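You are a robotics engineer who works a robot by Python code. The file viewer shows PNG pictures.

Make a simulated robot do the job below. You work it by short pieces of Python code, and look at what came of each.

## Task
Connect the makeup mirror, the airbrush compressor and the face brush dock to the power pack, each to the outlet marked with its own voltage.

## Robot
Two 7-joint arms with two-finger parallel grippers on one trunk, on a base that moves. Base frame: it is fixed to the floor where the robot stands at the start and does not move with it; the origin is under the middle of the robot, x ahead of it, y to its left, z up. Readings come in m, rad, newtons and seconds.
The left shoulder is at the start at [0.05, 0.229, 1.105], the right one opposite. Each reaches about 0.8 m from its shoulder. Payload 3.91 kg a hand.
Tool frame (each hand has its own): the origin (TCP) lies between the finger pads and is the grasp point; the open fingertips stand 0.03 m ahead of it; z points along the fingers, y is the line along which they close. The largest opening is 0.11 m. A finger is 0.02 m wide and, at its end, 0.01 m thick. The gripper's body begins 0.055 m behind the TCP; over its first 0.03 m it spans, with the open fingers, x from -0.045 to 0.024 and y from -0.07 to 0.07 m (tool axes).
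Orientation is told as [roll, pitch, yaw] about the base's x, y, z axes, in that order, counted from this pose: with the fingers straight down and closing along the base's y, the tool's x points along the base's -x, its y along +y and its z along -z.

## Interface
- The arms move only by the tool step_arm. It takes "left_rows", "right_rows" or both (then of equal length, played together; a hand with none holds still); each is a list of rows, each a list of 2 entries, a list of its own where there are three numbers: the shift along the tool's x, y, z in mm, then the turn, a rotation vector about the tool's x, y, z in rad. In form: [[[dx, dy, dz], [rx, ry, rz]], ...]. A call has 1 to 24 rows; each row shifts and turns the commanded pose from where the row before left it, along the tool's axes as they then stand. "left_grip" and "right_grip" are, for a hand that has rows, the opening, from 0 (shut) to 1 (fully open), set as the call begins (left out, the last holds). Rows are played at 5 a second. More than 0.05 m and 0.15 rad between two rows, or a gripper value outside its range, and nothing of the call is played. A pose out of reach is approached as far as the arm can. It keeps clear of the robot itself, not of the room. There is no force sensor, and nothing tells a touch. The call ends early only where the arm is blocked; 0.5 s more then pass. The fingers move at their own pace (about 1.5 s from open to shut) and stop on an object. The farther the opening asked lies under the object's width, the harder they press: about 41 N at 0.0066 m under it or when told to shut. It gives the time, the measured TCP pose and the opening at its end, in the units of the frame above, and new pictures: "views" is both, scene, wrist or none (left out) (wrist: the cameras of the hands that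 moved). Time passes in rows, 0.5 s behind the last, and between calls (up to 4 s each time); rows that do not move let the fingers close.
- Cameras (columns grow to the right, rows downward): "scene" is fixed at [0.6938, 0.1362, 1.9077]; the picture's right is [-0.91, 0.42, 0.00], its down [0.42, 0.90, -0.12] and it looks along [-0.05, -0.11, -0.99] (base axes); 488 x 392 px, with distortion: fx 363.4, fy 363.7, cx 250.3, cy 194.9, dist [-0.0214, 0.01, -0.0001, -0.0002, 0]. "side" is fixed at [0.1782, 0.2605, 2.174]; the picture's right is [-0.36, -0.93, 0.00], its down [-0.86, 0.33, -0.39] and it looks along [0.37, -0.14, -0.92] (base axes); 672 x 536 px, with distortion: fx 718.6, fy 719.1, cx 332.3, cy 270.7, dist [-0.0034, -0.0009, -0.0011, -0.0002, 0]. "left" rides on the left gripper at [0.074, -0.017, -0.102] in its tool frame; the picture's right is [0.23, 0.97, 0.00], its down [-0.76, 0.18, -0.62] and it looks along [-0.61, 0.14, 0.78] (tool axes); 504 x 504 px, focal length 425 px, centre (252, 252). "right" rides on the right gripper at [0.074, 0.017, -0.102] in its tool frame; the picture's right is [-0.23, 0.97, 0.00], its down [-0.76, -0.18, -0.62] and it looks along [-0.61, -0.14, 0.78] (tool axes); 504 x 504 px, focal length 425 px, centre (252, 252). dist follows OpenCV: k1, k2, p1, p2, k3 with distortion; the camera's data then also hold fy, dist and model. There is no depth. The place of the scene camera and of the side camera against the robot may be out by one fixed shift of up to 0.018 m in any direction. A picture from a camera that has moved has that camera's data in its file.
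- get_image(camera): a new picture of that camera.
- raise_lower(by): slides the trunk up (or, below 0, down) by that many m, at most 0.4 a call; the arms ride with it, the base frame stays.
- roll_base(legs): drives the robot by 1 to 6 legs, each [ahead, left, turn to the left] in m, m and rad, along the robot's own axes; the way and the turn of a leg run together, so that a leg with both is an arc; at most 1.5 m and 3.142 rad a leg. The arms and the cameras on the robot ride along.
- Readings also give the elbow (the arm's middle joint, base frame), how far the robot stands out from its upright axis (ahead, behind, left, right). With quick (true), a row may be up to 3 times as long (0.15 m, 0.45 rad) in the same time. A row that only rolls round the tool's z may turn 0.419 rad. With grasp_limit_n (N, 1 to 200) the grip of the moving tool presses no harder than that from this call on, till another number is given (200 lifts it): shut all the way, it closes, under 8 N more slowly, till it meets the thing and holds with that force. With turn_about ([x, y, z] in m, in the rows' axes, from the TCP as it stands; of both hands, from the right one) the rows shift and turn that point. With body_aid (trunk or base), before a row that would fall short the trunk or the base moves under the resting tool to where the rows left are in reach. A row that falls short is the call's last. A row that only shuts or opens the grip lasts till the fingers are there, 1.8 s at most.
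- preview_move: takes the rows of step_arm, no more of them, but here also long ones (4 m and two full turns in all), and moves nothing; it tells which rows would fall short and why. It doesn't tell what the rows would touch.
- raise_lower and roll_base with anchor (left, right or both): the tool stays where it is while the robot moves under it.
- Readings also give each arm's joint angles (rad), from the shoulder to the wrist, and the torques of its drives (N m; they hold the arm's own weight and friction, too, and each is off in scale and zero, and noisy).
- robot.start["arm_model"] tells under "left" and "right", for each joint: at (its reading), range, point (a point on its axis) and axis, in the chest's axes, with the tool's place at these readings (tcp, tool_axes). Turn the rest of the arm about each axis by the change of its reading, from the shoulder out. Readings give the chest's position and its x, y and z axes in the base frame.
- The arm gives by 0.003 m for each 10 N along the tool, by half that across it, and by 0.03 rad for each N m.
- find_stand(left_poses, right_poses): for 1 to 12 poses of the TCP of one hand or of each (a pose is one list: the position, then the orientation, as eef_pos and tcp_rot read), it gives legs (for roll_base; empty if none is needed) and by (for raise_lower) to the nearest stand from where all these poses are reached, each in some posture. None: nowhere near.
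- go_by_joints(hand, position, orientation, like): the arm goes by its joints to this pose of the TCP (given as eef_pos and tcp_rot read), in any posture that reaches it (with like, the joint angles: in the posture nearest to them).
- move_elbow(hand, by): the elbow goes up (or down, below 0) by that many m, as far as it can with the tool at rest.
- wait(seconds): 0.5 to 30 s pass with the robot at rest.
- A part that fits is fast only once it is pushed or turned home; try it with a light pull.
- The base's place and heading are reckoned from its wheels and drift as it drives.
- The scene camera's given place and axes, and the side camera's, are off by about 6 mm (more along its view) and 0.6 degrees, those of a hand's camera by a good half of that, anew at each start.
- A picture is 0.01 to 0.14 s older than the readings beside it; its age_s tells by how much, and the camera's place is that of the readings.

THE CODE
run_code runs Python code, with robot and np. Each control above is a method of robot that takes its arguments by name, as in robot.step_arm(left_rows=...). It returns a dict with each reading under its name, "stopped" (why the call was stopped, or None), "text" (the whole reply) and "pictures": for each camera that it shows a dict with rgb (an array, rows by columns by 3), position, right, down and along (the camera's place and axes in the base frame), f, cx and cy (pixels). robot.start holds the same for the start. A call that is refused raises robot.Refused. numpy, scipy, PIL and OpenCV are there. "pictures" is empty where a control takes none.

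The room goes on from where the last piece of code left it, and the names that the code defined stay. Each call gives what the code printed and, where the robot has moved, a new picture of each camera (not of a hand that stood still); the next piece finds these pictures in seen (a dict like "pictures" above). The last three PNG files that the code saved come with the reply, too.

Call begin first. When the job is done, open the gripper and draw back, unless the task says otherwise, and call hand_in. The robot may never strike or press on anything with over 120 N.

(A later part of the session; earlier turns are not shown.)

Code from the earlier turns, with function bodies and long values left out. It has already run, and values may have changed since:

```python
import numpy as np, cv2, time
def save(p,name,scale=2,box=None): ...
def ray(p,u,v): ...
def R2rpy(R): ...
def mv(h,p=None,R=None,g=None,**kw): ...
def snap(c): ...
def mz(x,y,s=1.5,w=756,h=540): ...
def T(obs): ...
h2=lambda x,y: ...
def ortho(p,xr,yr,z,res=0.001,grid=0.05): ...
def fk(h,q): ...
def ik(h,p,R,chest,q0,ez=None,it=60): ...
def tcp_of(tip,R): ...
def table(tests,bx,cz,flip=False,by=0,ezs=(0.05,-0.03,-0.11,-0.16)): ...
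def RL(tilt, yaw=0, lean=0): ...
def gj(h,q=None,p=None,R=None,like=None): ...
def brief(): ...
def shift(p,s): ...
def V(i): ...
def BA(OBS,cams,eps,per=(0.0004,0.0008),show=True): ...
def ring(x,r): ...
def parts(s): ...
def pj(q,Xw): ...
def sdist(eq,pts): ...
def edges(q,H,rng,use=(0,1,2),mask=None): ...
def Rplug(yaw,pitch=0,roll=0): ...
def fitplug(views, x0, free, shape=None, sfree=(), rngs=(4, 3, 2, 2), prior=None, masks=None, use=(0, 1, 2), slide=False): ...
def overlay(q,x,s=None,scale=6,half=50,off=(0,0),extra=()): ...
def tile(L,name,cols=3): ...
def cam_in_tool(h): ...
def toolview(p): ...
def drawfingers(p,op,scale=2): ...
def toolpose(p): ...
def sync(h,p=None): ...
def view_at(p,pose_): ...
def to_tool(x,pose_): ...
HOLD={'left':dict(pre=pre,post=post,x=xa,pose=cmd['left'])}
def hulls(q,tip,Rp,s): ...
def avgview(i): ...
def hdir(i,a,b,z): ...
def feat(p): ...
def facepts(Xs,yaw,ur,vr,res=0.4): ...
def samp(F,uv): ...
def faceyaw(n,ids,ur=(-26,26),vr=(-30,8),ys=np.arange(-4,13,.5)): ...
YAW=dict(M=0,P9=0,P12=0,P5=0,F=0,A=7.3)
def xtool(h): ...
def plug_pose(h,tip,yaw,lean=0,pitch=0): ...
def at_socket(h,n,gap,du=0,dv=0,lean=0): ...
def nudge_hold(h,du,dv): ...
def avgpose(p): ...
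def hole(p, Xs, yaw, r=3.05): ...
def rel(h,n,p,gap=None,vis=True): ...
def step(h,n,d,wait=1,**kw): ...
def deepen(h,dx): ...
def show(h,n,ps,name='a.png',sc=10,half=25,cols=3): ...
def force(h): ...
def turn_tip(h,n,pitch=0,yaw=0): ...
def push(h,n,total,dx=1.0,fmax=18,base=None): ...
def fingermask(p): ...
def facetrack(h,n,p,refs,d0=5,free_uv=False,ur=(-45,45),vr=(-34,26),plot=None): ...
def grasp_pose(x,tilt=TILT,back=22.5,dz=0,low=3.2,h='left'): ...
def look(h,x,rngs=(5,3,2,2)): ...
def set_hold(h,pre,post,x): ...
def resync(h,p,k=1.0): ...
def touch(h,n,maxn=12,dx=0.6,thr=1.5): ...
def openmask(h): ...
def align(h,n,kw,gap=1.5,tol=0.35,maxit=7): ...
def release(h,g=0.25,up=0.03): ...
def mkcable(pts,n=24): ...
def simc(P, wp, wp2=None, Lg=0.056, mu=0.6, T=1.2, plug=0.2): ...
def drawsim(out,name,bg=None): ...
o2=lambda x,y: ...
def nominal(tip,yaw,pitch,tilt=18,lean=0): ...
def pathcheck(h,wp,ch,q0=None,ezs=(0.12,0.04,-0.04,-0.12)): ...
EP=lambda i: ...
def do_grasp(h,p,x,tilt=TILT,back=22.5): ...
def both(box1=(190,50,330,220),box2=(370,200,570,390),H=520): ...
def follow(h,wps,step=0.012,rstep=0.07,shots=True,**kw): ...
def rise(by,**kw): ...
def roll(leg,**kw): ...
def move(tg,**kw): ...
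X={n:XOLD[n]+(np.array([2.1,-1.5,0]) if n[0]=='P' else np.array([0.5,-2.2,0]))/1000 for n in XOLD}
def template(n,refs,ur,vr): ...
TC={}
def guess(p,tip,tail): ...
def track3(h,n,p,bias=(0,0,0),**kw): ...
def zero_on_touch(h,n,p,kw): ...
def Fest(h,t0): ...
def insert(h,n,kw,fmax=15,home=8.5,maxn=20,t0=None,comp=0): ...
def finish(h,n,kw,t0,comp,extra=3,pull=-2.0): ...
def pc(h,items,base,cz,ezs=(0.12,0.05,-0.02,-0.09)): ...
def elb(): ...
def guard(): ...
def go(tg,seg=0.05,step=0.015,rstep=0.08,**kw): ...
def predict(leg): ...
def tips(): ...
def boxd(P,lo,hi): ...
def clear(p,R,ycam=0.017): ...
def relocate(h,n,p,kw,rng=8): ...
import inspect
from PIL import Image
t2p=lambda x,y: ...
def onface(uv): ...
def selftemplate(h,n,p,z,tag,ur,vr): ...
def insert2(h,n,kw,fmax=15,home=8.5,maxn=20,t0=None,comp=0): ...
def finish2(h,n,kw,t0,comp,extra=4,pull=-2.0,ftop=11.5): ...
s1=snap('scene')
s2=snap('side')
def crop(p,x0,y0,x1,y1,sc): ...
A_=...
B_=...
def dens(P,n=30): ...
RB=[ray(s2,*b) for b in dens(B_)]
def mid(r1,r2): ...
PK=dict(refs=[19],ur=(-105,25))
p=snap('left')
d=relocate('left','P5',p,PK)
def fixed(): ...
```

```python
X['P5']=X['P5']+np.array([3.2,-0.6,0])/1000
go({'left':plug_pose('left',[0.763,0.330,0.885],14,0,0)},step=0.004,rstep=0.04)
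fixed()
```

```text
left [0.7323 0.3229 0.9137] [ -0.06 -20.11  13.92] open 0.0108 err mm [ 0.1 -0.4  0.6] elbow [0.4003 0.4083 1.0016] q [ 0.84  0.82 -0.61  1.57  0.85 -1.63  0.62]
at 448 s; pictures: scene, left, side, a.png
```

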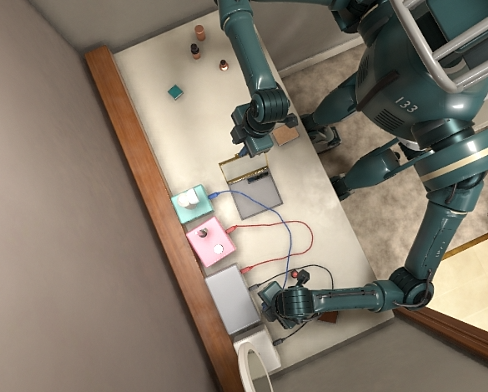

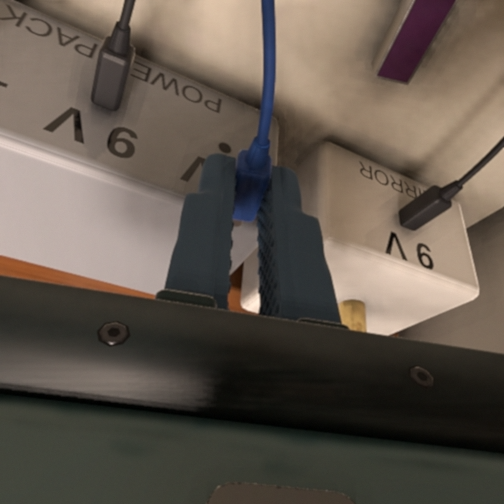

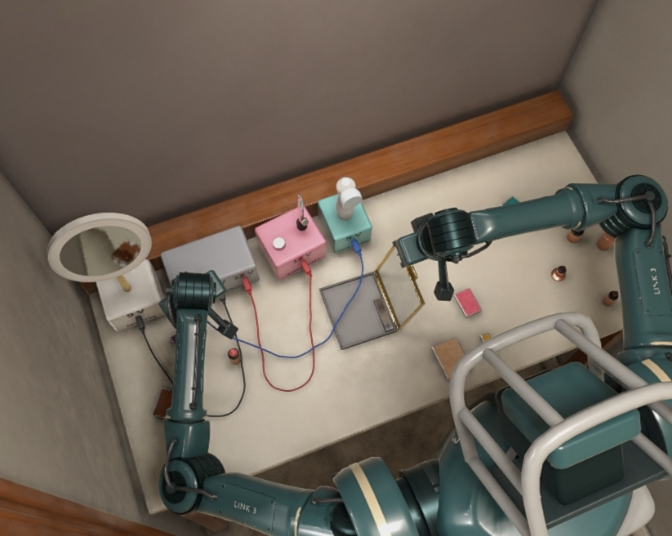

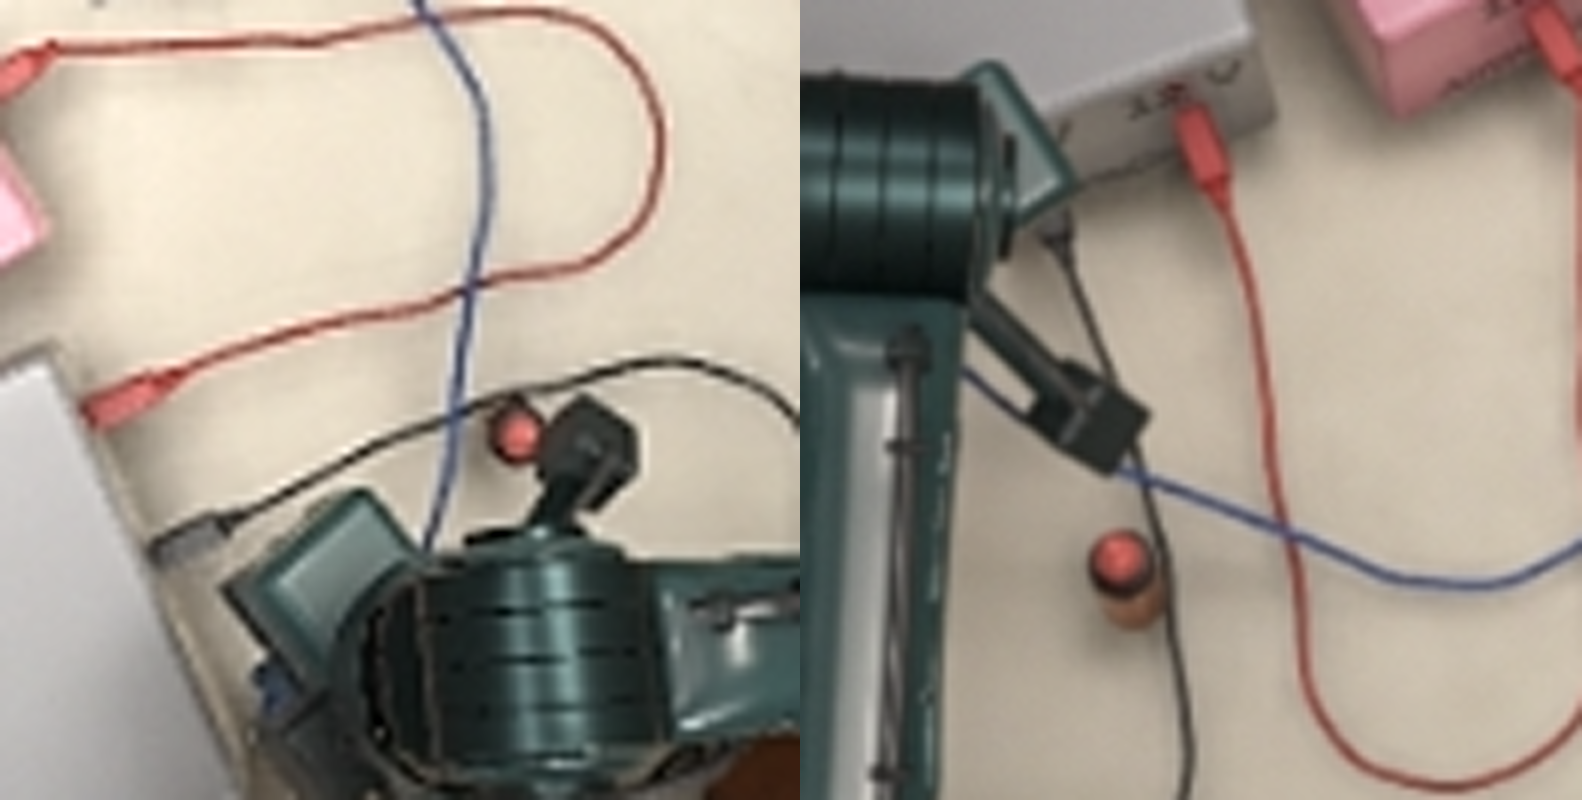

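```python
go({'left':plug_pose('left',[0.763,0.330,0.86],14,0,0)},step=0.004,rstep=0.04)
fixed();import shutil;shutil.copy('a.png','b.png')
go({'left':plug_pose('left',[0.763,0.328,0.837],14,0,0)},step=0.004,rstep=0.04)
fixed()
```

```text
left [0.733  0.3229 0.8882] [ -0.06 -20.11  13.92] open 0.0108 err mm [ 0.8 -0.4  0.1] elbow [0.396  0.4049 0.9885] q [ 0.8   0.81 -0.61  1.55  0.83 -1.57  0.62]
left [0.7337 0.3211 0.8644] [ -0.17 -20.11  13.92] open 0.0108 err mm [ 1.5 -0.2 -0.7] elbow [0.3924 0.4046 0.9825] q [ 0.76  0.8  -0.62  1.53  0.81 -1.52  0.62]
at 451 s; pictures: scene, left, side, b.png, a.png
```

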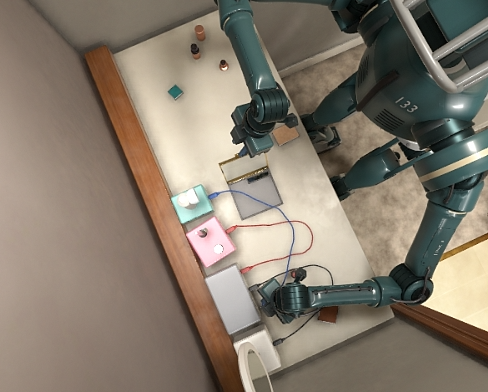

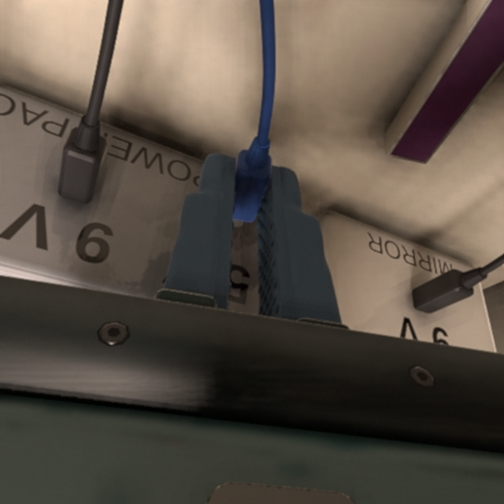

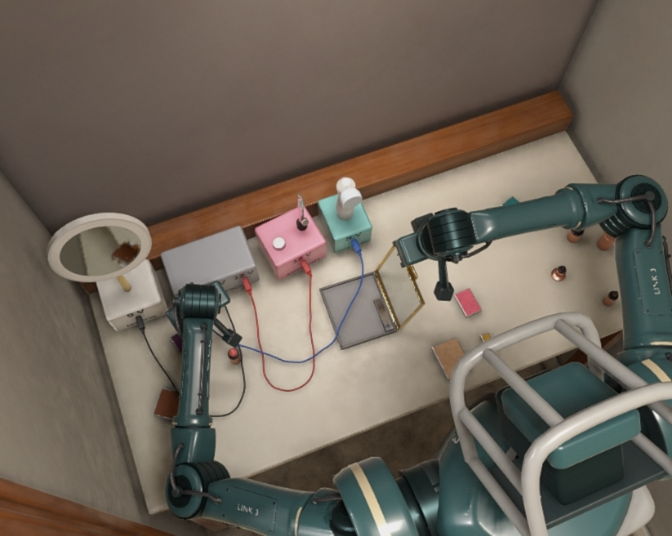

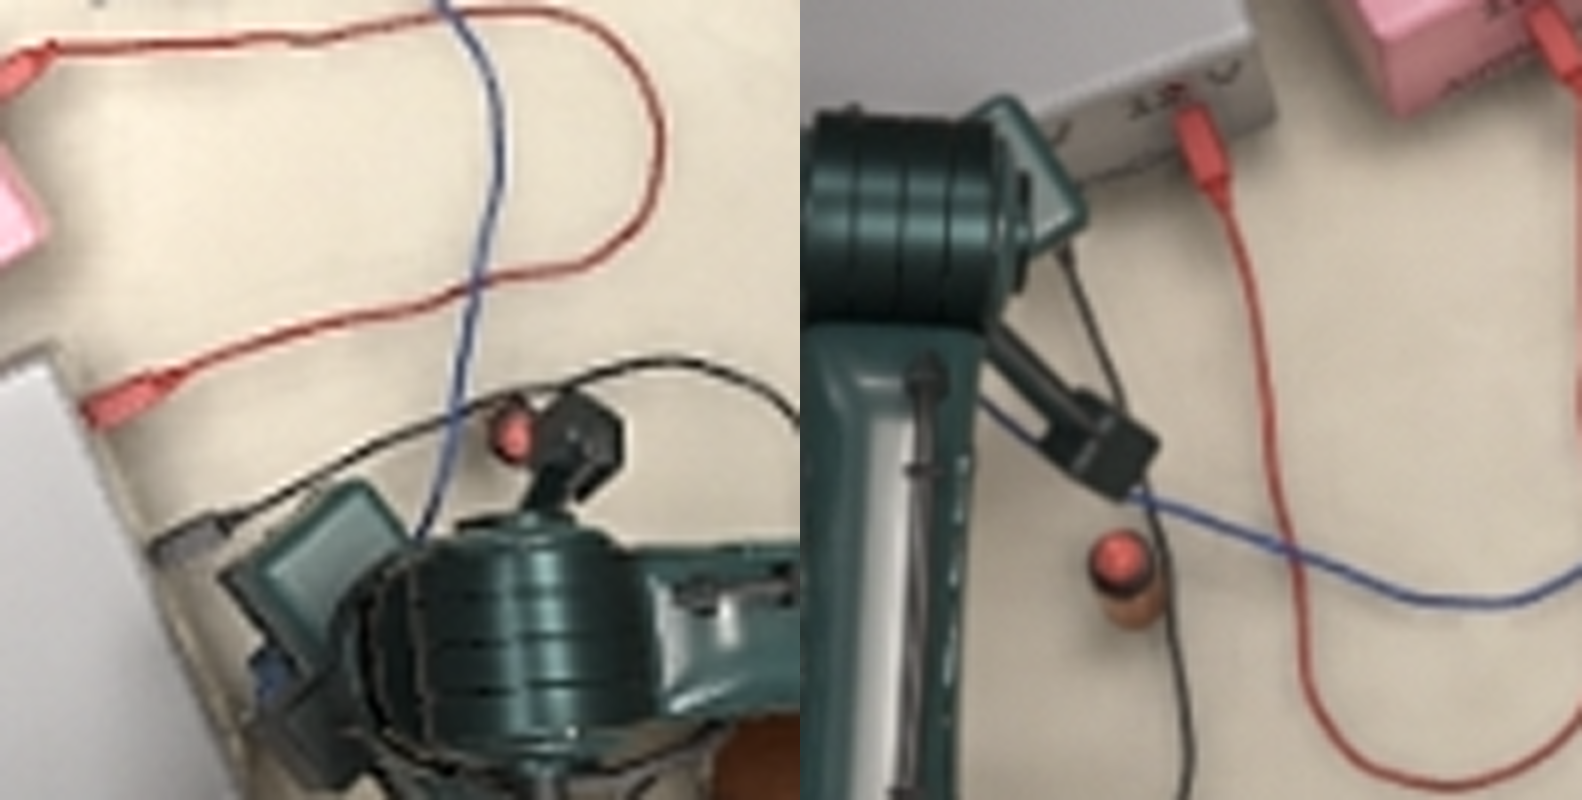

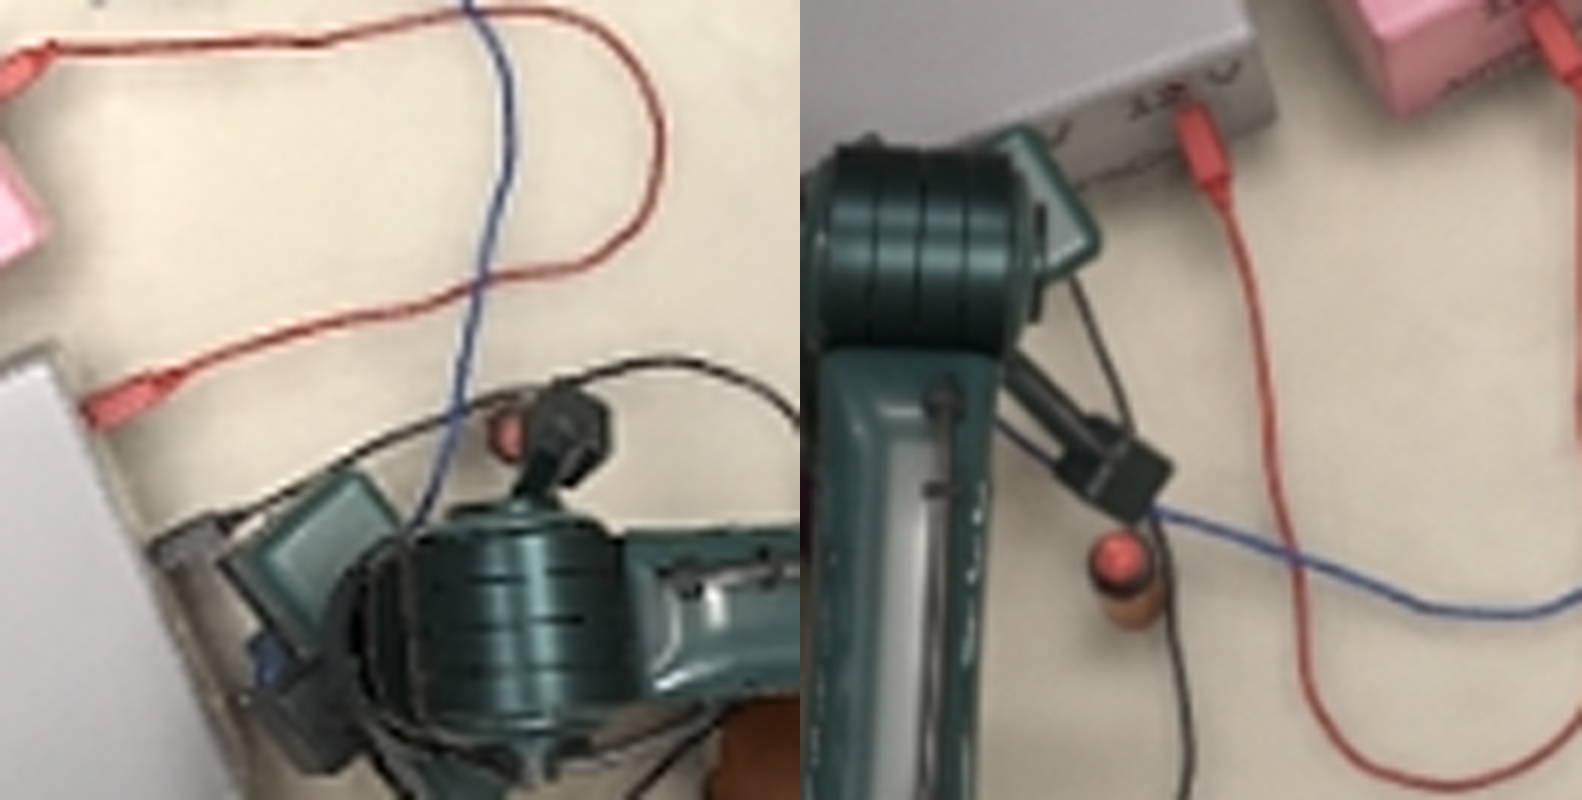

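```python
go({'left':at_socket('left','P5',5,-3.5,-5)},step=0.003,rstep=0.04)
mv('left',verbose=False)
p=snap('left');rel('left','P5',p);track3('left','P5',p,fyaw=True,**PK);track3('left','P5',p,**PK)
fixed();show('left','P5',[p],'b.png',cols=1)
```

```text
left [0.735  0.3213 0.8631] [  0.   -20.11   0.11] open 0.0108 err mm [ 0.1  0.4 -0.6] elbow [0.3892 0.4098 0.9859] q [ 0.76  0.83 -0.62  1.51  0.9  -1.46  0.36]
pose: gap 3.93 du -3.22 dv -5.64 | image: uv 239.62 238.51 (0.62,-0.01) du -3.05 dv -5.05 ang [-0.  -0.3  0.1] tq [10.87  6.26  6.06  3.58  0.21]
   -> in -3.40 du -3.19 dv -5.50 0.78 yaw 0.5 pose [-3.9 -3.2 -5.6]
   -> in -4.34 du -3.10 dv -5.24 0.78  pose [-3.9 -3.2 -5.6]
at 453 s; pictures: scene, left, side, a.png, b.png
```

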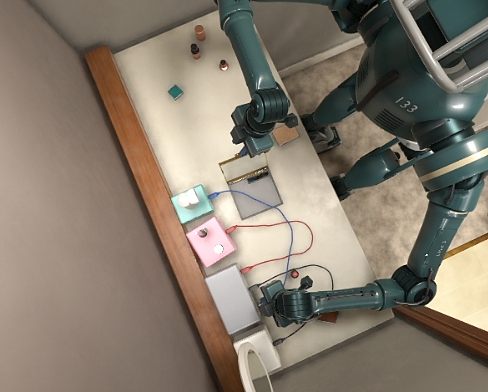

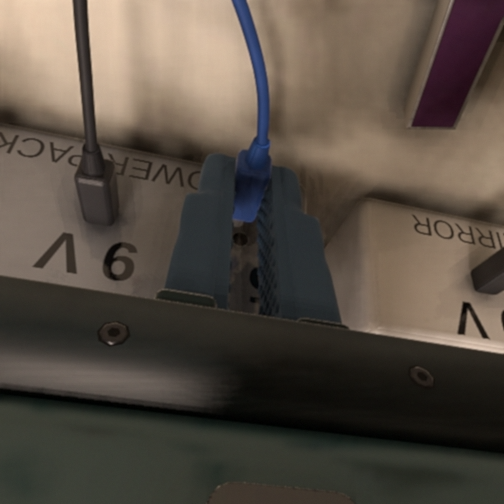

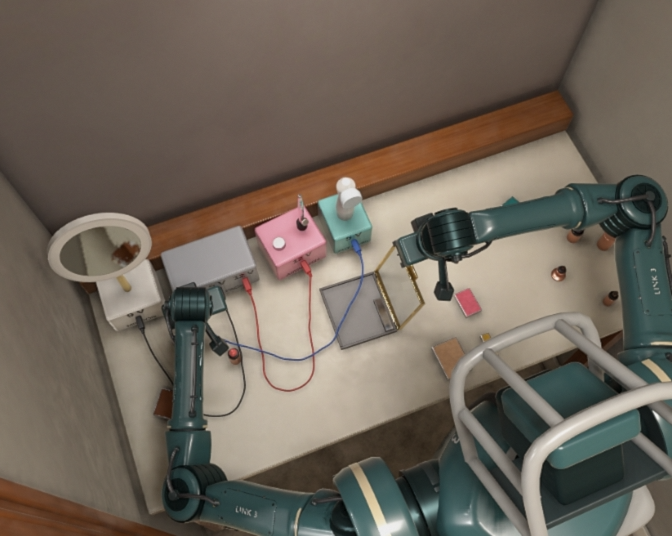

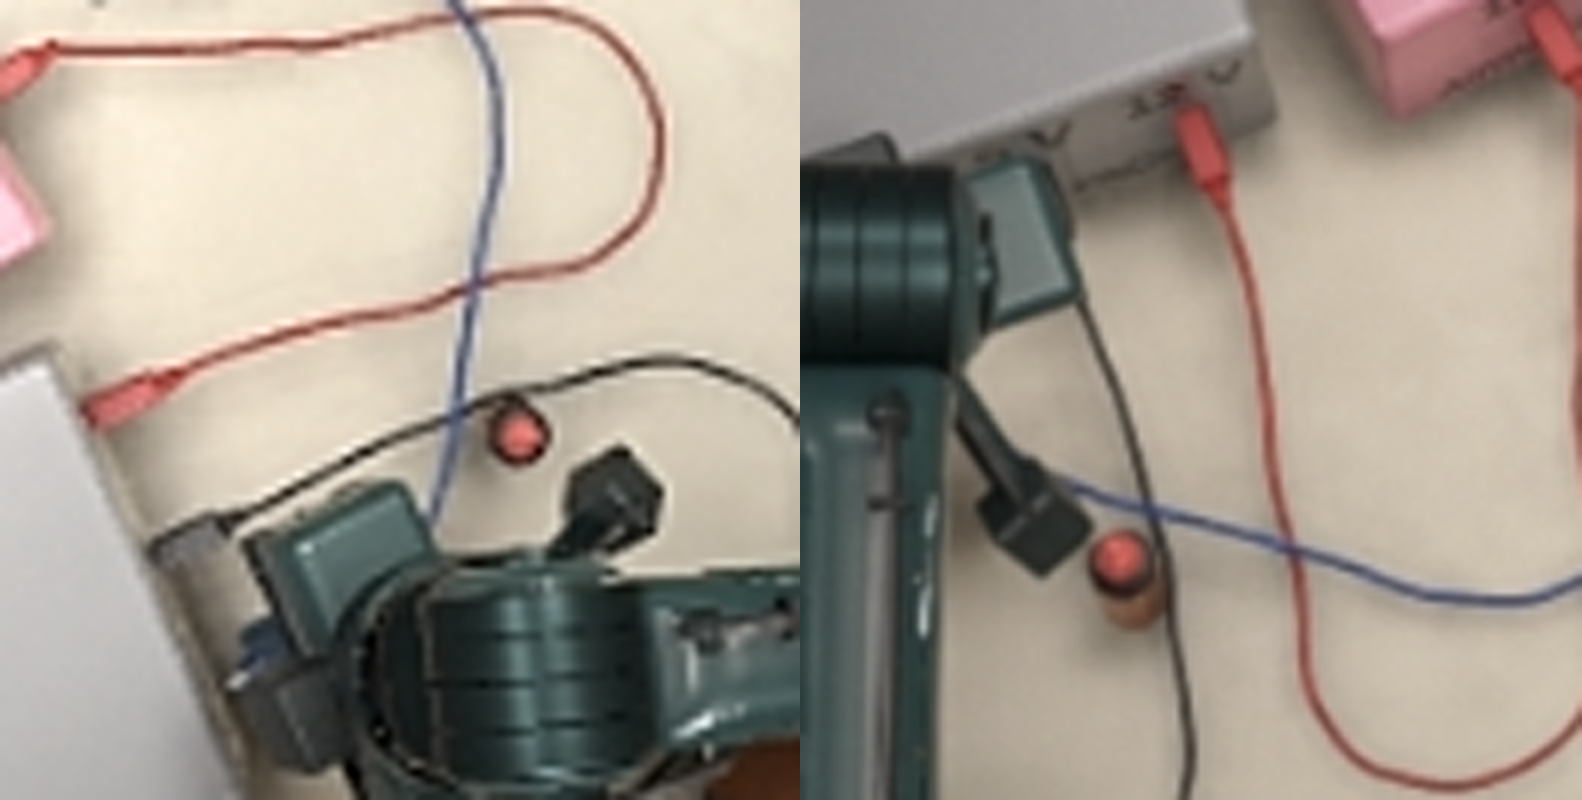

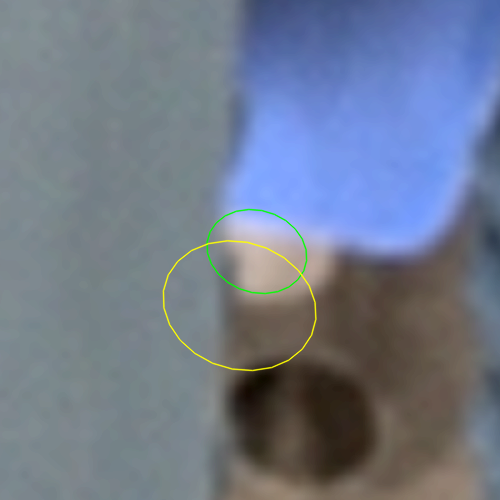

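```python
step('left','P5',[0,-0.7,-0.3],wait=1)
rec=touch('left','P5',maxn=14,thr=2.2)
for p,v,F in rec[-4:]:
    rel('left','P5',p,gap=0); track3('left','P5',p,fyaw=True,**PK)
show('left','P5',[r[0] for r in rec[-3:]],'a.png',cols=3)
```

```text
in -4.8 du -4.4 dv -5.7 F -0.2
in -3.1 du -3.9 dv -5.1 F 0.3
in -3.9 du -2.9 dv -5.7 F 0.3
in -2.4 du -4.5 dv -5.3 F 0.5
in -2.3 du -4.6 dv -5.1 F 0.1
in -1.0 du -3.7 dv -5.5 F 0.2
in -0.9 du -3.8 dv -5.5 F 2.2
in -0.9 du -3.9 dv -5.5 F 2.6
pose: gap 2.28 du -4.57 dv -5.15 | image: uv 244.07 235.48 (0.77,-0.00) du -4.16 dv -5.85 ang [ 0.1 -0.3  0.1] tq [11.87  5.2   6.    3.82  0.72]
   -> in -1.19 du -4.48 dv -5.09 0.77 yaw 0.4 pose [-2.3 -4.6 -5.1]
pose: gap 1.04 du -3.65 dv -5.53 | image: uv 243.17 232.97 (0.54,0.36) du -3.71 dv -4.74 ang [ 0.  -0.2  0.2] tq [11.87  5.2   6.    3.82  0.72]
   -> in 0.27 du -3.93 dv -5.32 0.77 yaw 0.5 pose [-1.  -3.7 -5.5]
pose: gap 0.91 du -3.80 dv -5.45 | image: uv 243.85 232.80 (0.38,0.32) du -3.97 dv -4.60 ang [ 0.  -0.2  0.2] tq [11.87  5.2   6.    3.82  0.72]
   -> in 0.41 du -4.11 dv -5.28 0.78 yaw 0.5 pose [-0.9 -3.8 -5.5]
pose: gap 0.93 du -3.85 dv -5.48 | image: uv 243.98 232.81 (0.38,0.28) du -4.02 dv -4.60 ang [ 0.1 -0.1  0.2] tq [11.87  5.2   6.    3.82  0.72]
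   -> in 0.51 du -4.15 dv -5.37 0.77 yaw 0.5 pose [-0.9 -3.9 -5.5]
at 457 s; pictures: scene, left, side, a.png
```

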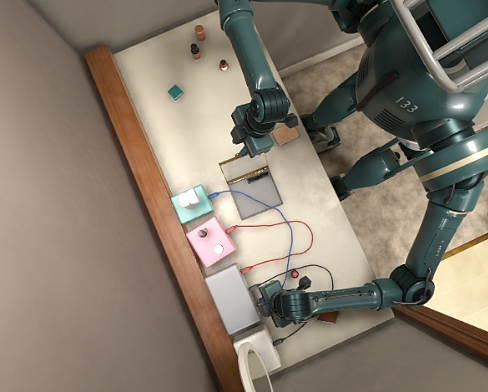

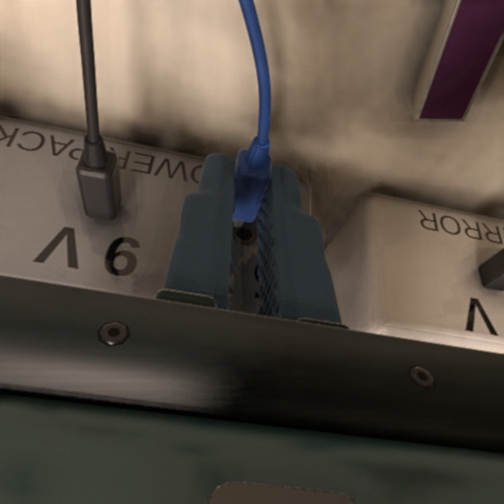

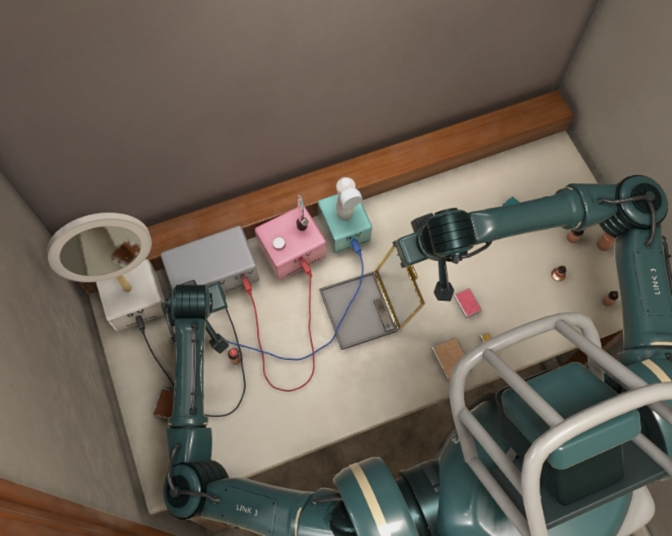

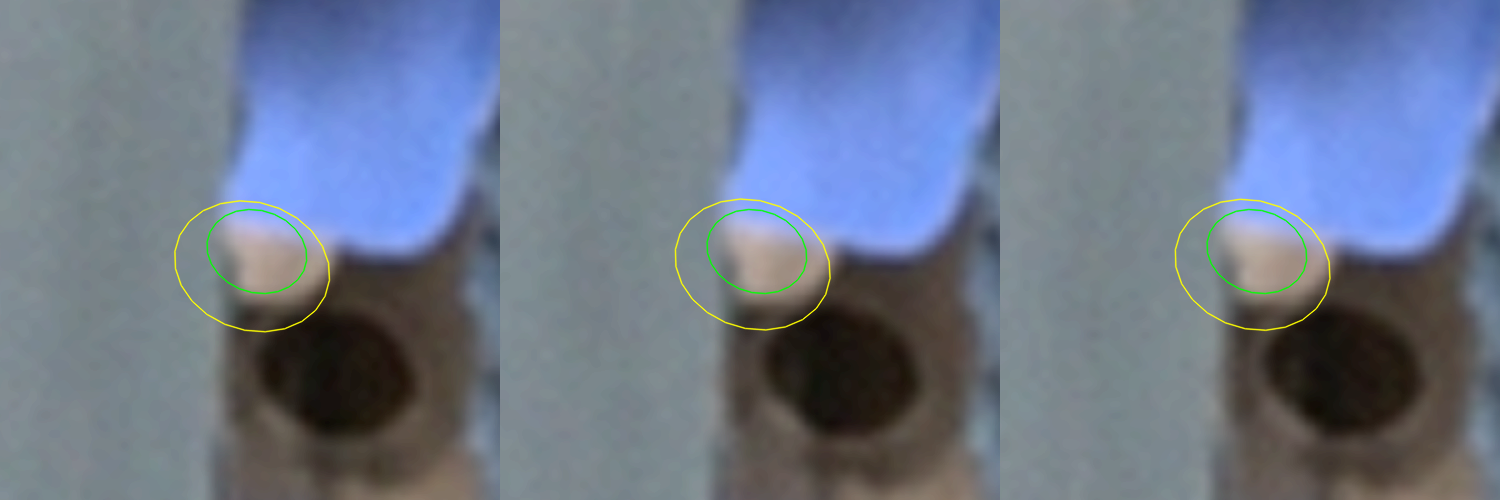

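```python
p=rec[-1][0];q=toolview(p);H=HOLD['left'];c=pj(q,H['t'])[0];o=np.round(c).astype(int)-25
t,R=avgpose(p);Rs=Rplug(YAW['P5']);tip=t+R@H['t'];qq=view_at(p,(t,R))
hh=onface(t2p(344,371));pp=onface(t2p(265,258));print(hh,pp,pp-hh)
z=pp-hh;z[0]=0
PK2,im=selftemplate('left','P5',p,z,'c',(-105,22),(-34,26))
# leave out the black plug, which stands off the face
key=('P5',('c',),(-105,22),(-34,26));T_,M_=TC[key]
Lc=facepts(np.zeros(3),0,(-105,22),(-34,26),0.4).reshape(-1,3);uv=pj(qq,tip-Rs@z/1000+Lc)
M_=M_&~((uv[:,0]>70)&(uv[:,0]<130)&(uv[:,1]<226));TC[key]=(T_,M_)
Image.fromarray(cv2.resize((np.clip(T_/0.45,0,1)*255*M_+(~M_)*100).reshape(im.shape).astype('u1'),None,fx=3,fy=3)).save('b.png')
for r in rec[-5:]: track3('left','P5',r[0],**PK2)
step('left','P5',[-3.5,0,0],wait=0)
p,z=align('left','P5',PK2,tol=0.4,maxit=6)
rel('left','P5',p,vis=False);track3('left','P5',p,fyaw=True,**PK);show('left','P5',[p],'a.png',cols=1)
```

```text
[0.     4.046  5.0013] [0.     0.3782 0.2737] [ 0.     -3.6678 -4.7276]
   -> in -1.57 du -3.92 dv -4.66 1.00  pose [-2.4 -4.5 -5.3]
   -> in -1.45 du -4.02 dv -4.54 1.00  pose [-2.3 -4.6 -5.1]
   -> in -0.23 du -3.45 dv -4.70 1.00  pose [-1.  -3.7 -5.5]
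   -> in -0.09 du -3.63 dv -4.65 1.00  pose [-0.9 -3.8 -5.5]
   -> in -0.01 du -3.66 dv -4.71 1.00  pose [-0.9 -3.9 -5.5]
   -> in -2.05 du -4.21 dv -4.13 1.00  pose [-2.9 -4.9 -5.5]
   -> in -2.17 du 1.07 dv -0.41 0.99  pose [-3.   0.7 -1. ]
   -> in -1.80 du -0.12 dv -0.56 1.00  pose [-2.3 -0.6 -1.5]
   -> in -1.70 du -0.10 dv -0.60 1.00  pose [-2.3 -0.6 -1.5]
   -> in -1.75 du -0.32 dv 0.21 1.00  pose [-2.  -1.4 -0.2]
pose: gap 1.98 du -1.39 dv -0.15 ang [ 0.  -0.3  0.2] tq [12.01  6.44  5.94  3.48  0.1 ]
   -> in -1.49 du -0.78 dv -0.34 0.77 yaw 0.4 pose [-2.  -1.4 -0.2]
at 460 s; pictures: scene, left, side, b.png, a.png
```

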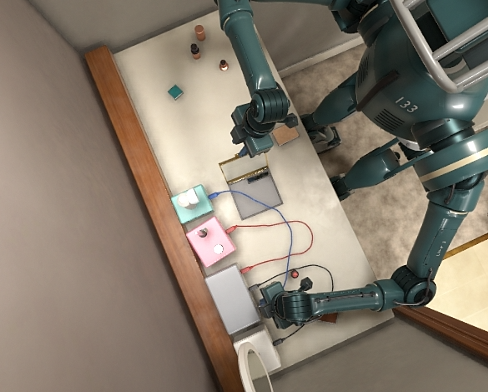

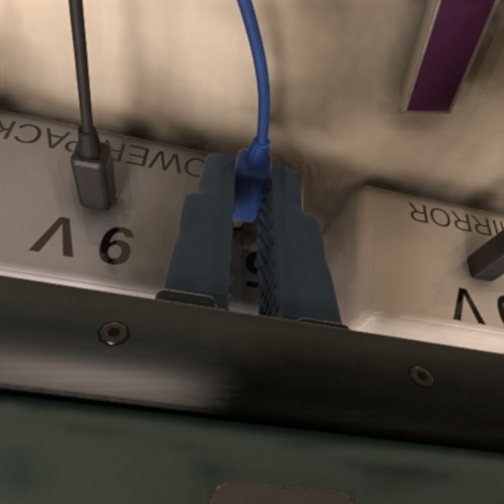

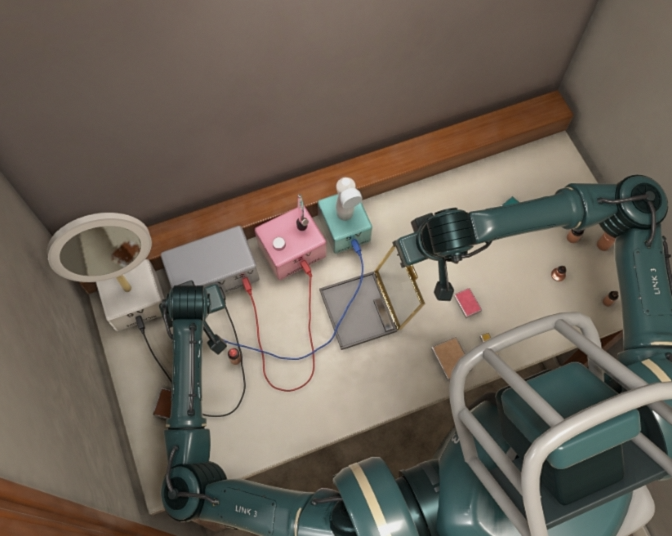

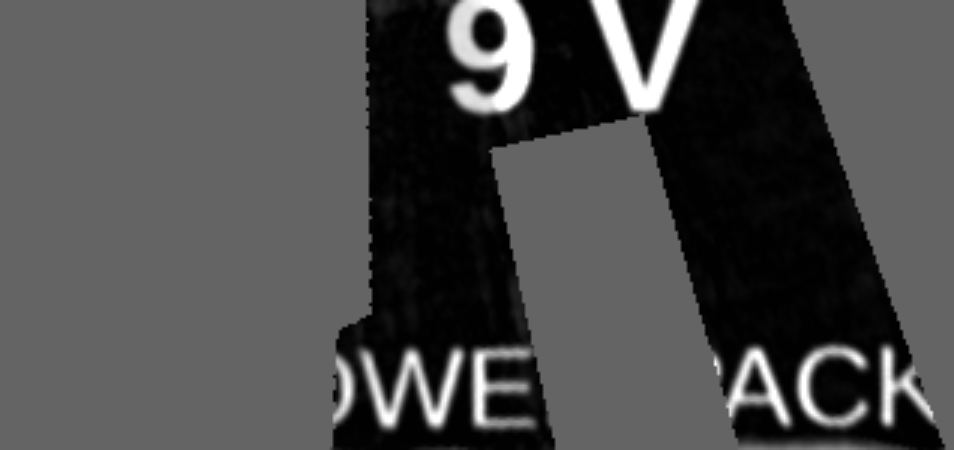

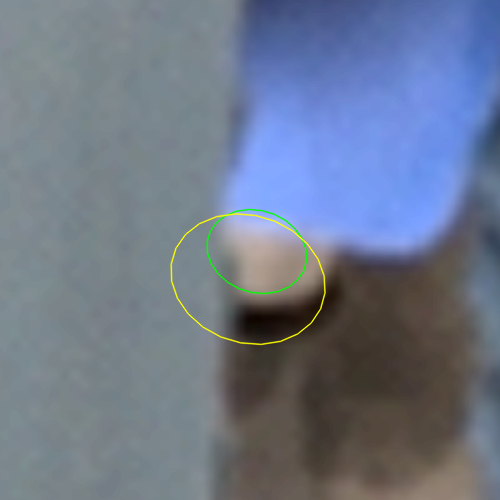

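```python
ps,t0,comp=insert2('left','P5',PK2,maxn=12)
show('left','P5',ps[::4]+[ps[-1]],'a.png',cols=4,sc=8)
```

```text
in -0.1 du 0.4 dv -0.0 | cmd in -1.3 | F 1.0 N ang [-0.  -0.3  0.2] [-0.2 -0.9 -0.2 -0.1 -0.1  0.2 -0. ]
   -> in -0.56 du 0.46 dv 0.37 1.00  pose [-0.1  0.4 -0. ]
in -0.1 du 0.5 dv -1.1 | cmd in -0.3 | F 1.6 N ang [ 0.1 -0.2  0.1] [ 0.9 -1.1 -0.2  0.  -0.1  0.3 -0. ]
   -> in 0.29 du 0.23 dv -0.31 1.00  pose [-0.1  0.5 -1.1]
in 0.2 du 0.6 dv -1.1 | cmd in 0.7 | F 2.8 N ang [ 0.1 -0.1  0.3] [ 1.5 -1.6  0.4  0.4 -0.1  0.6 -0. ]
   -> in 0.26 du 0.24 dv -0.06 1.00  pose [ 0.2  0.6 -1.1]
in 0.8 du 0.7 dv -0.1 | cmd in 1.7 | F 4.6 N ang [0.1 0.1 0.2] [ 2.1 -1.5  0.7  0.3 -0.3  0.9  0. ]
   -> in 1.30 du 0.23 dv -0.13 1.00  pose [ 0.8  0.7 -0.1]
in 2.3 du -0.2 dv -1.3 | cmd in 2.7 | F 6.3 N ang [0.  0.1 0.2] [ 1.7 -0.9  1.2  0.9 -0.4  1.2  0.1]
   -> in 2.44 du 0.26 dv -0.25 1.00  pose [ 2.3 -0.2 -1.3]
in 2.4 du -0.0 dv -1.0 | cmd in 3.7 | F 6.8 N ang [0.1 0.1 0.2] [ 1.9 -2.4  0.7  0.8 -0.2  1.4  0. ]
   -> in 3.00 du 0.22 dv -0.30 1.00  pose [ 2.4 -0.  -1. ]
in 3.1 du 0.1 dv -1.0 | cmd in 4.7 | F 7.2 N ang [0.  0.2 0.1] [ 1.9 -1.8  0.9  0.4 -0.4  1.4  0. ]
   -> in 3.73 du 0.23 dv -0.34 1.00  pose [ 3.1  0.1 -1. ]
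in 3.5 du -0.2 dv -1.1 | cmd in 5.7 | F 7.1 N ang [0.  0.3 0.2] [ 2.8 -1.6  1.4  0.6 -0.3  1.4  0.1]
   -> in 4.19 du 0.21 dv -0.43 0.99  pose [ 3.5 -0.2 -1.1]
in 5.0 du -0.1 dv -0.2 | cmd in 6.7 | F 8.2 N ang [0.1 0.3 0.2] [ 2.9 -1.9  1.2  0.7 -0.4  1.7  0. ]
   -> in 5.09 du 0.12 dv -0.54 0.99  pose [ 5.  -0.1 -0.2]
in 5.1 du -0.1 dv -0.2 | cmd in 7.7 | F 9.7 N ang [0.2 0.4 0.2] [ 3.1 -3.   1.1  0.7 -0.3  2.   0. ]
   -> in 5.15 du 0.10 dv -0.58 0.99  pose [ 5.1 -0.1 -0.2]
in 5.6 du 1.0 dv -0.8 | cmd in 8.7 | F 12.6 N ang [0.2 0.4 0.4] [ 3.  -2.3  2.3  1.1 -0.6  2.5  0. ]
   -> in 5.54 du 0.15 dv -0.41 0.99  pose [ 5.6  1.  -0.8]
in 5.8 du 1.0 dv -0.8 | cmd in 9.7 | F 12.8 N ang [0.2 0.3 0.5] [ 3.7 -3.2  1.4  0.6 -0.6  2.6  0. ]
   -> in 5.74 du 0.16 dv -0.51 0.99  pose [ 5.8  1.  -0.8]
at 466 s; pictures: scene, left, side, a.png
```

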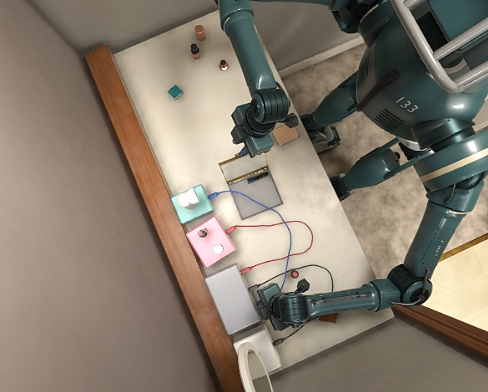

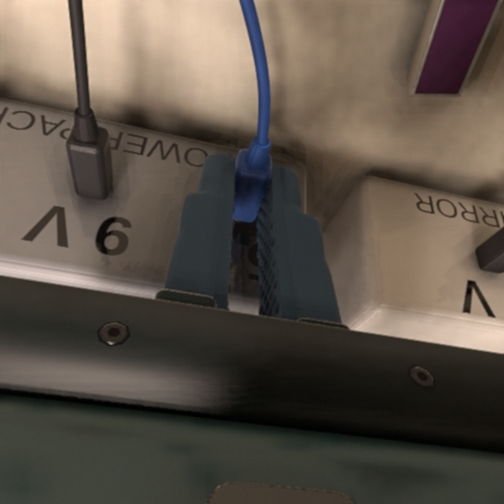

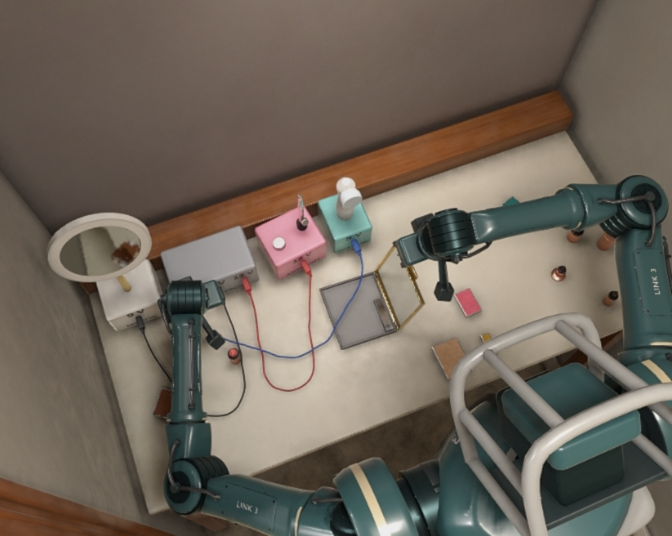

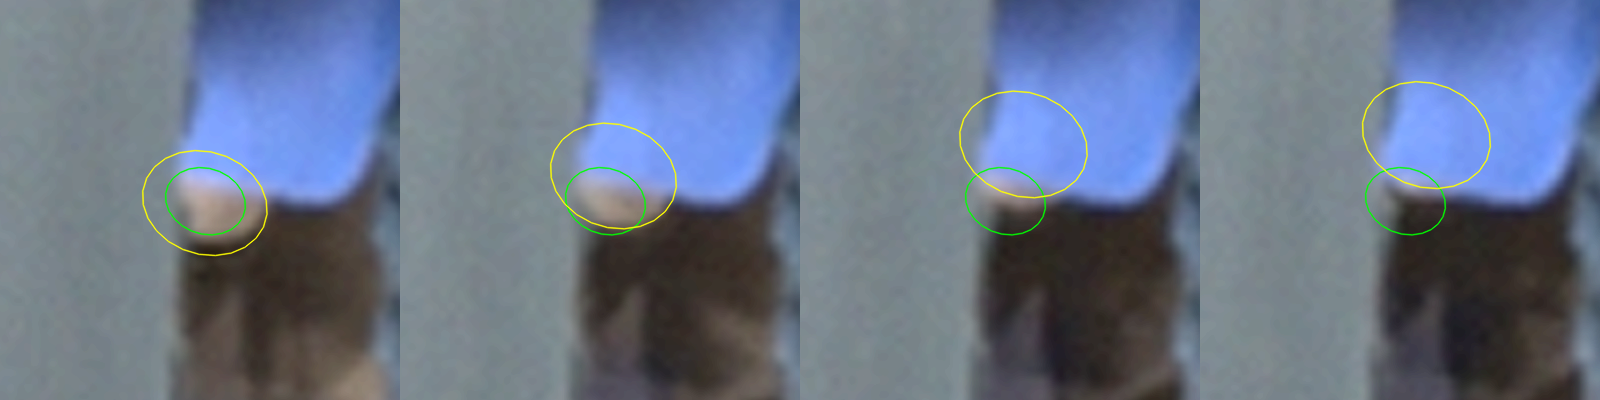

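```python
def insert3(h,n,kw,t0,maxn=8,fmax=18,home=8.5):
    ps=[];zs=[]
    for i in range(maxn):
        pp,_=push(h,n,1,dx=1.0,fmax=99,base=t0);p=pp[-1];ps.append(p);z=track3(h,n,p,**kw);zs.append(z[0]);F=Fest(h,t0)
        if F>fmax or (len(zs)>1 and min(zs[-2:])>home):break
    return ps
ps2=insert3('left','P5',PK2,t0)
```

```text
in 8.0 du 0.4 dv -0.3 | cmd in 10.7 | F 10.0 N ang [0.2 0.  0.4] [ 2.5 -1.9  1.4  1.5 -0.4  2.   0. ]
   -> in 8.37 du 0.18 dv -0.43 0.99  pose [ 8.   0.4 -0.3]
in 8.1 du 0.4 dv -0.3 | cmd in 11.7 | F 10.2 N ang [ 0.2 -0.   0.4] [ 3.  -2.1  1.5  0.6 -0.5  2.1 -0.1]
   -> in 8.48 du 0.18 dv -0.48 0.99  pose [ 8.1  0.4 -0.3]
in 9.7 du 0.9 dv -1.0 | cmd in 12.7 | F 10.2 N ang [0.2 0.  0.4] [ 3.6 -2.5  1.4  0.8 -0.6  2.  -0.1]
   -> in 9.71 du 0.17 dv -0.49 0.99  pose [ 9.7  0.9 -1. ]
in 9.9 du 0.9 dv -1.0 | cmd in 13.7 | F 12.5 N ang [0.2 0.2 0.4] [ 4.4 -2.6  1.4  0.4 -0.7  2.5 -0.1]
   -> in 10.02 du 0.16 dv -0.56 0.99  pose [ 9.9  0.9 -1. ]
at 468 s; pictures: scene, left, side
```

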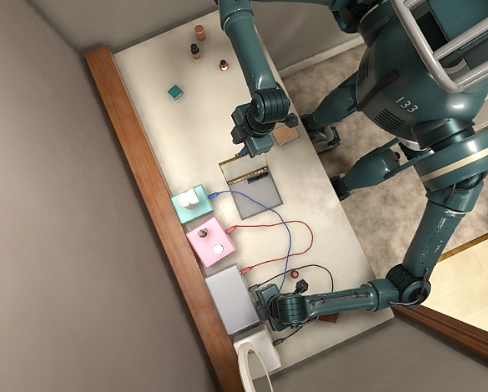

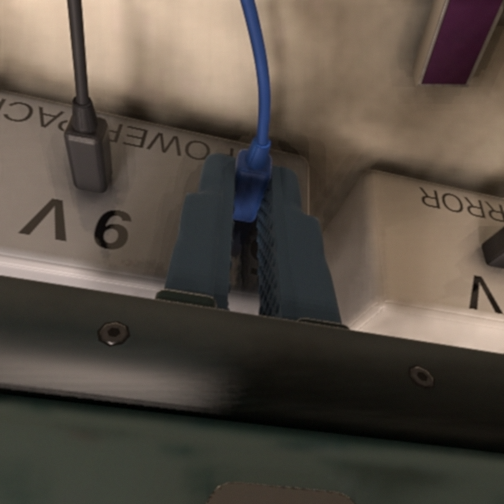

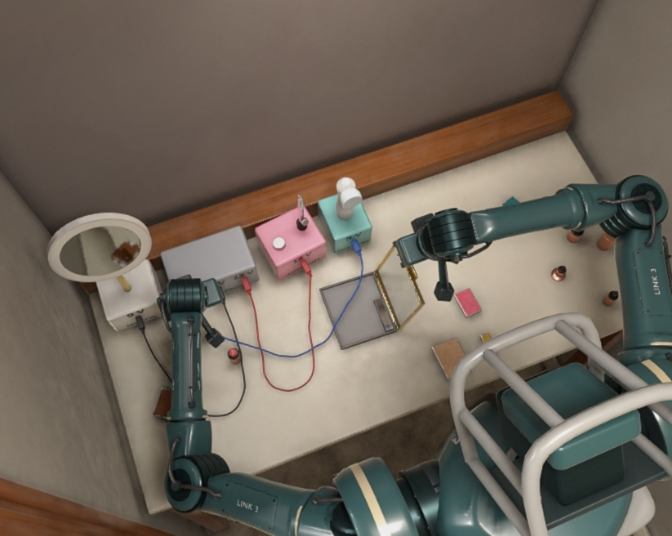

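```python
print(finish2('left','P5',PK2,t0,comp,extra=2,pull=-1.5,ftop=14))
```

```text
in 9.5 du 0.2 dv -0.5 | cmd in 14.7 | F 12.8 N ang [0.1 0.2 0.4] [ 3.2 -1.9  1.6  0.9 -0.7  2.6  0. ]
   -> in 9.90 du 0.19 dv -0.57 0.99  pose [ 9.5  0.2 -0.5]
in 10.1 du 0.5 dv -0.8 | cmd in 15.7 | F 15.9 N ang [0.2 0.4 0.3] [ 4.9 -2.7  2.   0.5 -1.   3.1  0. ]
   -> in 9.87 du 0.20 dv -0.46 0.99  pose [10.1  0.5 -0.8]
!! off target left [-5.6  0.7 -0.7] 0.91
in 9.2 du 1.0 dv -1.0 | cmd in 14.2 | F 13.6 N ang [0.1 0.8 0.3] [ 3.4 -2.7  1.8  1.4 -0.6  2.8  0.1]
   -> in 9.85 du 0.19 dv -0.60 0.99  pose [ 9.2  1.  -1. ]
in 9.2 du 1.0 dv -1.0 | cmd in 12.7 | F 10.9 N ang [0.1 0.7 0.2] [ 3.2 -1.8  2.1  1.  -0.5  2.2  0.1]
   -> in 9.79 du 0.20 dv -0.50 0.99  pose [ 9.2  1.  -1. ]
in 10.2 du 0.6 dv -0.7 | cmd in 11.2 | F 8.2 N ang [0.  0.5 0.3] [ 2.  -1.5  1.3  1.2 -0.3  1.7  0.1]
   -> in 9.93 du 0.17 dv -0.56 0.99  pose [10.2  0.6 -0.7]
in 9.7 du -0.4 dv -0.9 | cmd in 9.7 | F 2.9 N ang [0.  0.1 0.3] [ 0.9 -1.2  0.7  1.1  0.1  0.7  0. ]
   -> in 9.98 du 0.16 dv -0.52 0.99  pose [ 9.7 -0.4 -0.9]
in 9.8 du 0.4 dv -0.7 | cmd in 8.9 | F -0.7 N ang [ 0.1 -0.   0.3] [ 0.3 -1.2  0.3  1.3  0.5  0.   0. ]
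   -> in 9.95 du 0.17 dv -0.47 0.99  pose [ 9.8  0.4 -0.7]
in 9.8 du 0.4 dv -0.7 | cmd in 8.1 | F -0.4 N ang [ 0.1 -0.1  0.3] [ 0.5 -1.3  0.1  1.4  0.4  0.1 -0. ]
   -> in 9.97 du 0.16 dv -0.49 0.99  pose [ 9.8  0.4 -0.7]
in 8.8 du -0.2 dv -1.3 | cmd in 7.3 | F -0.6 N ang [ 0.  -0.2  0.4] [ 0.2 -0.9  0.3  1.4  0.4  0.  -0. ]
   -> in 9.18 du 0.27 dv -0.26 1.00  pose [ 8.8 -0.2 -1.3]
in 8.7 du -0.3 dv -1.2 | cmd in 6.5 | F -1.6 N ang [ 0.  -0.2  0.3] [-0.2 -0.5  0.2  1.4  0.4 -0.2  0. ]
   -> in 9.12 du 0.28 dv -0.23 1.00  pose [ 8.7 -0.3 -1.2]
COMES OUT
False
at 472 s; pictures: scene, side
```

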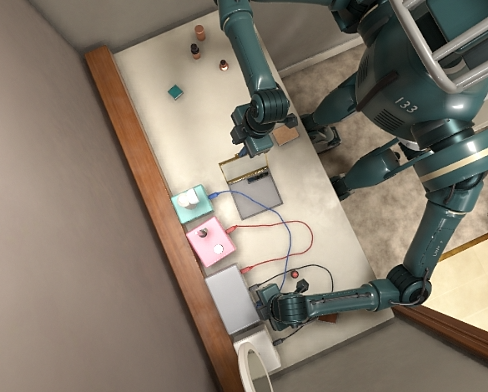

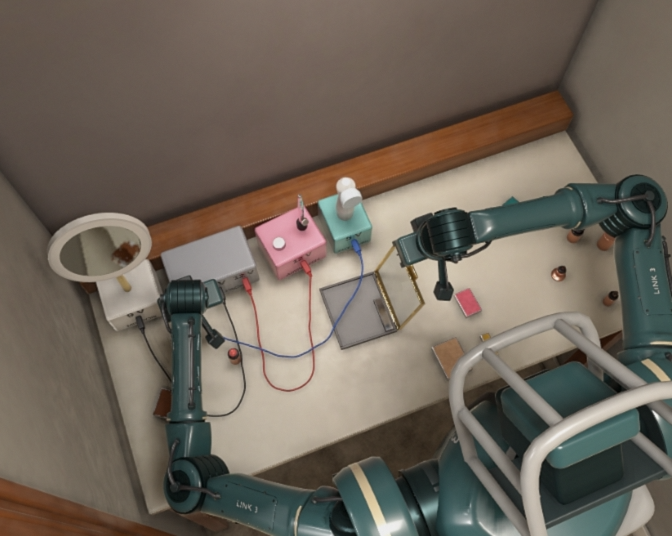

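```python
for i in range(4):
    pp,_=push('left','P5',0.8,dx=-0.8,fmax=99,base=t0);z=track3('left','P5',pp[-1],**PK2)
    if z[0]<7.5 or Fest('left',t0)<-5:break
```

```text
in 7.3 du -0.3 dv -0.8 | cmd in 5.7 | F -2.2 N ang [-0.1 -0.2  0.3] [ 0.2 -1.7 -0.1  0.9  0.3 -0.4  0. ]
   -> in 8.28 du 0.39 dv 0.06 0.99  pose [ 7.3 -0.3 -0.8]
in 6.1 du -0.2 dv -0.5 | cmd in 4.9 | F -2.7 N ang [-0.1 -0.2  0.2] [ 0.7 -0.4  0.6  0.9  0.4 -0.5 -0.1]
   -> in 7.60 du 0.48 dv 0.26 0.98  pose [ 6.1 -0.2 -0.5]
in 5.6 du -1.3 dv -0.7 | cmd in 4.1 | F -2.2 N ang [-0.1 -0.2  0.2] [ 0.2 -0.1  0.1  0.7  0.2 -0.4 -0. ]
   -> in 6.94 du 0.55 dv 0.46 0.97  pose [ 5.6 -1.3 -0.7]
at 474 s; pictures: scene, left, side
```

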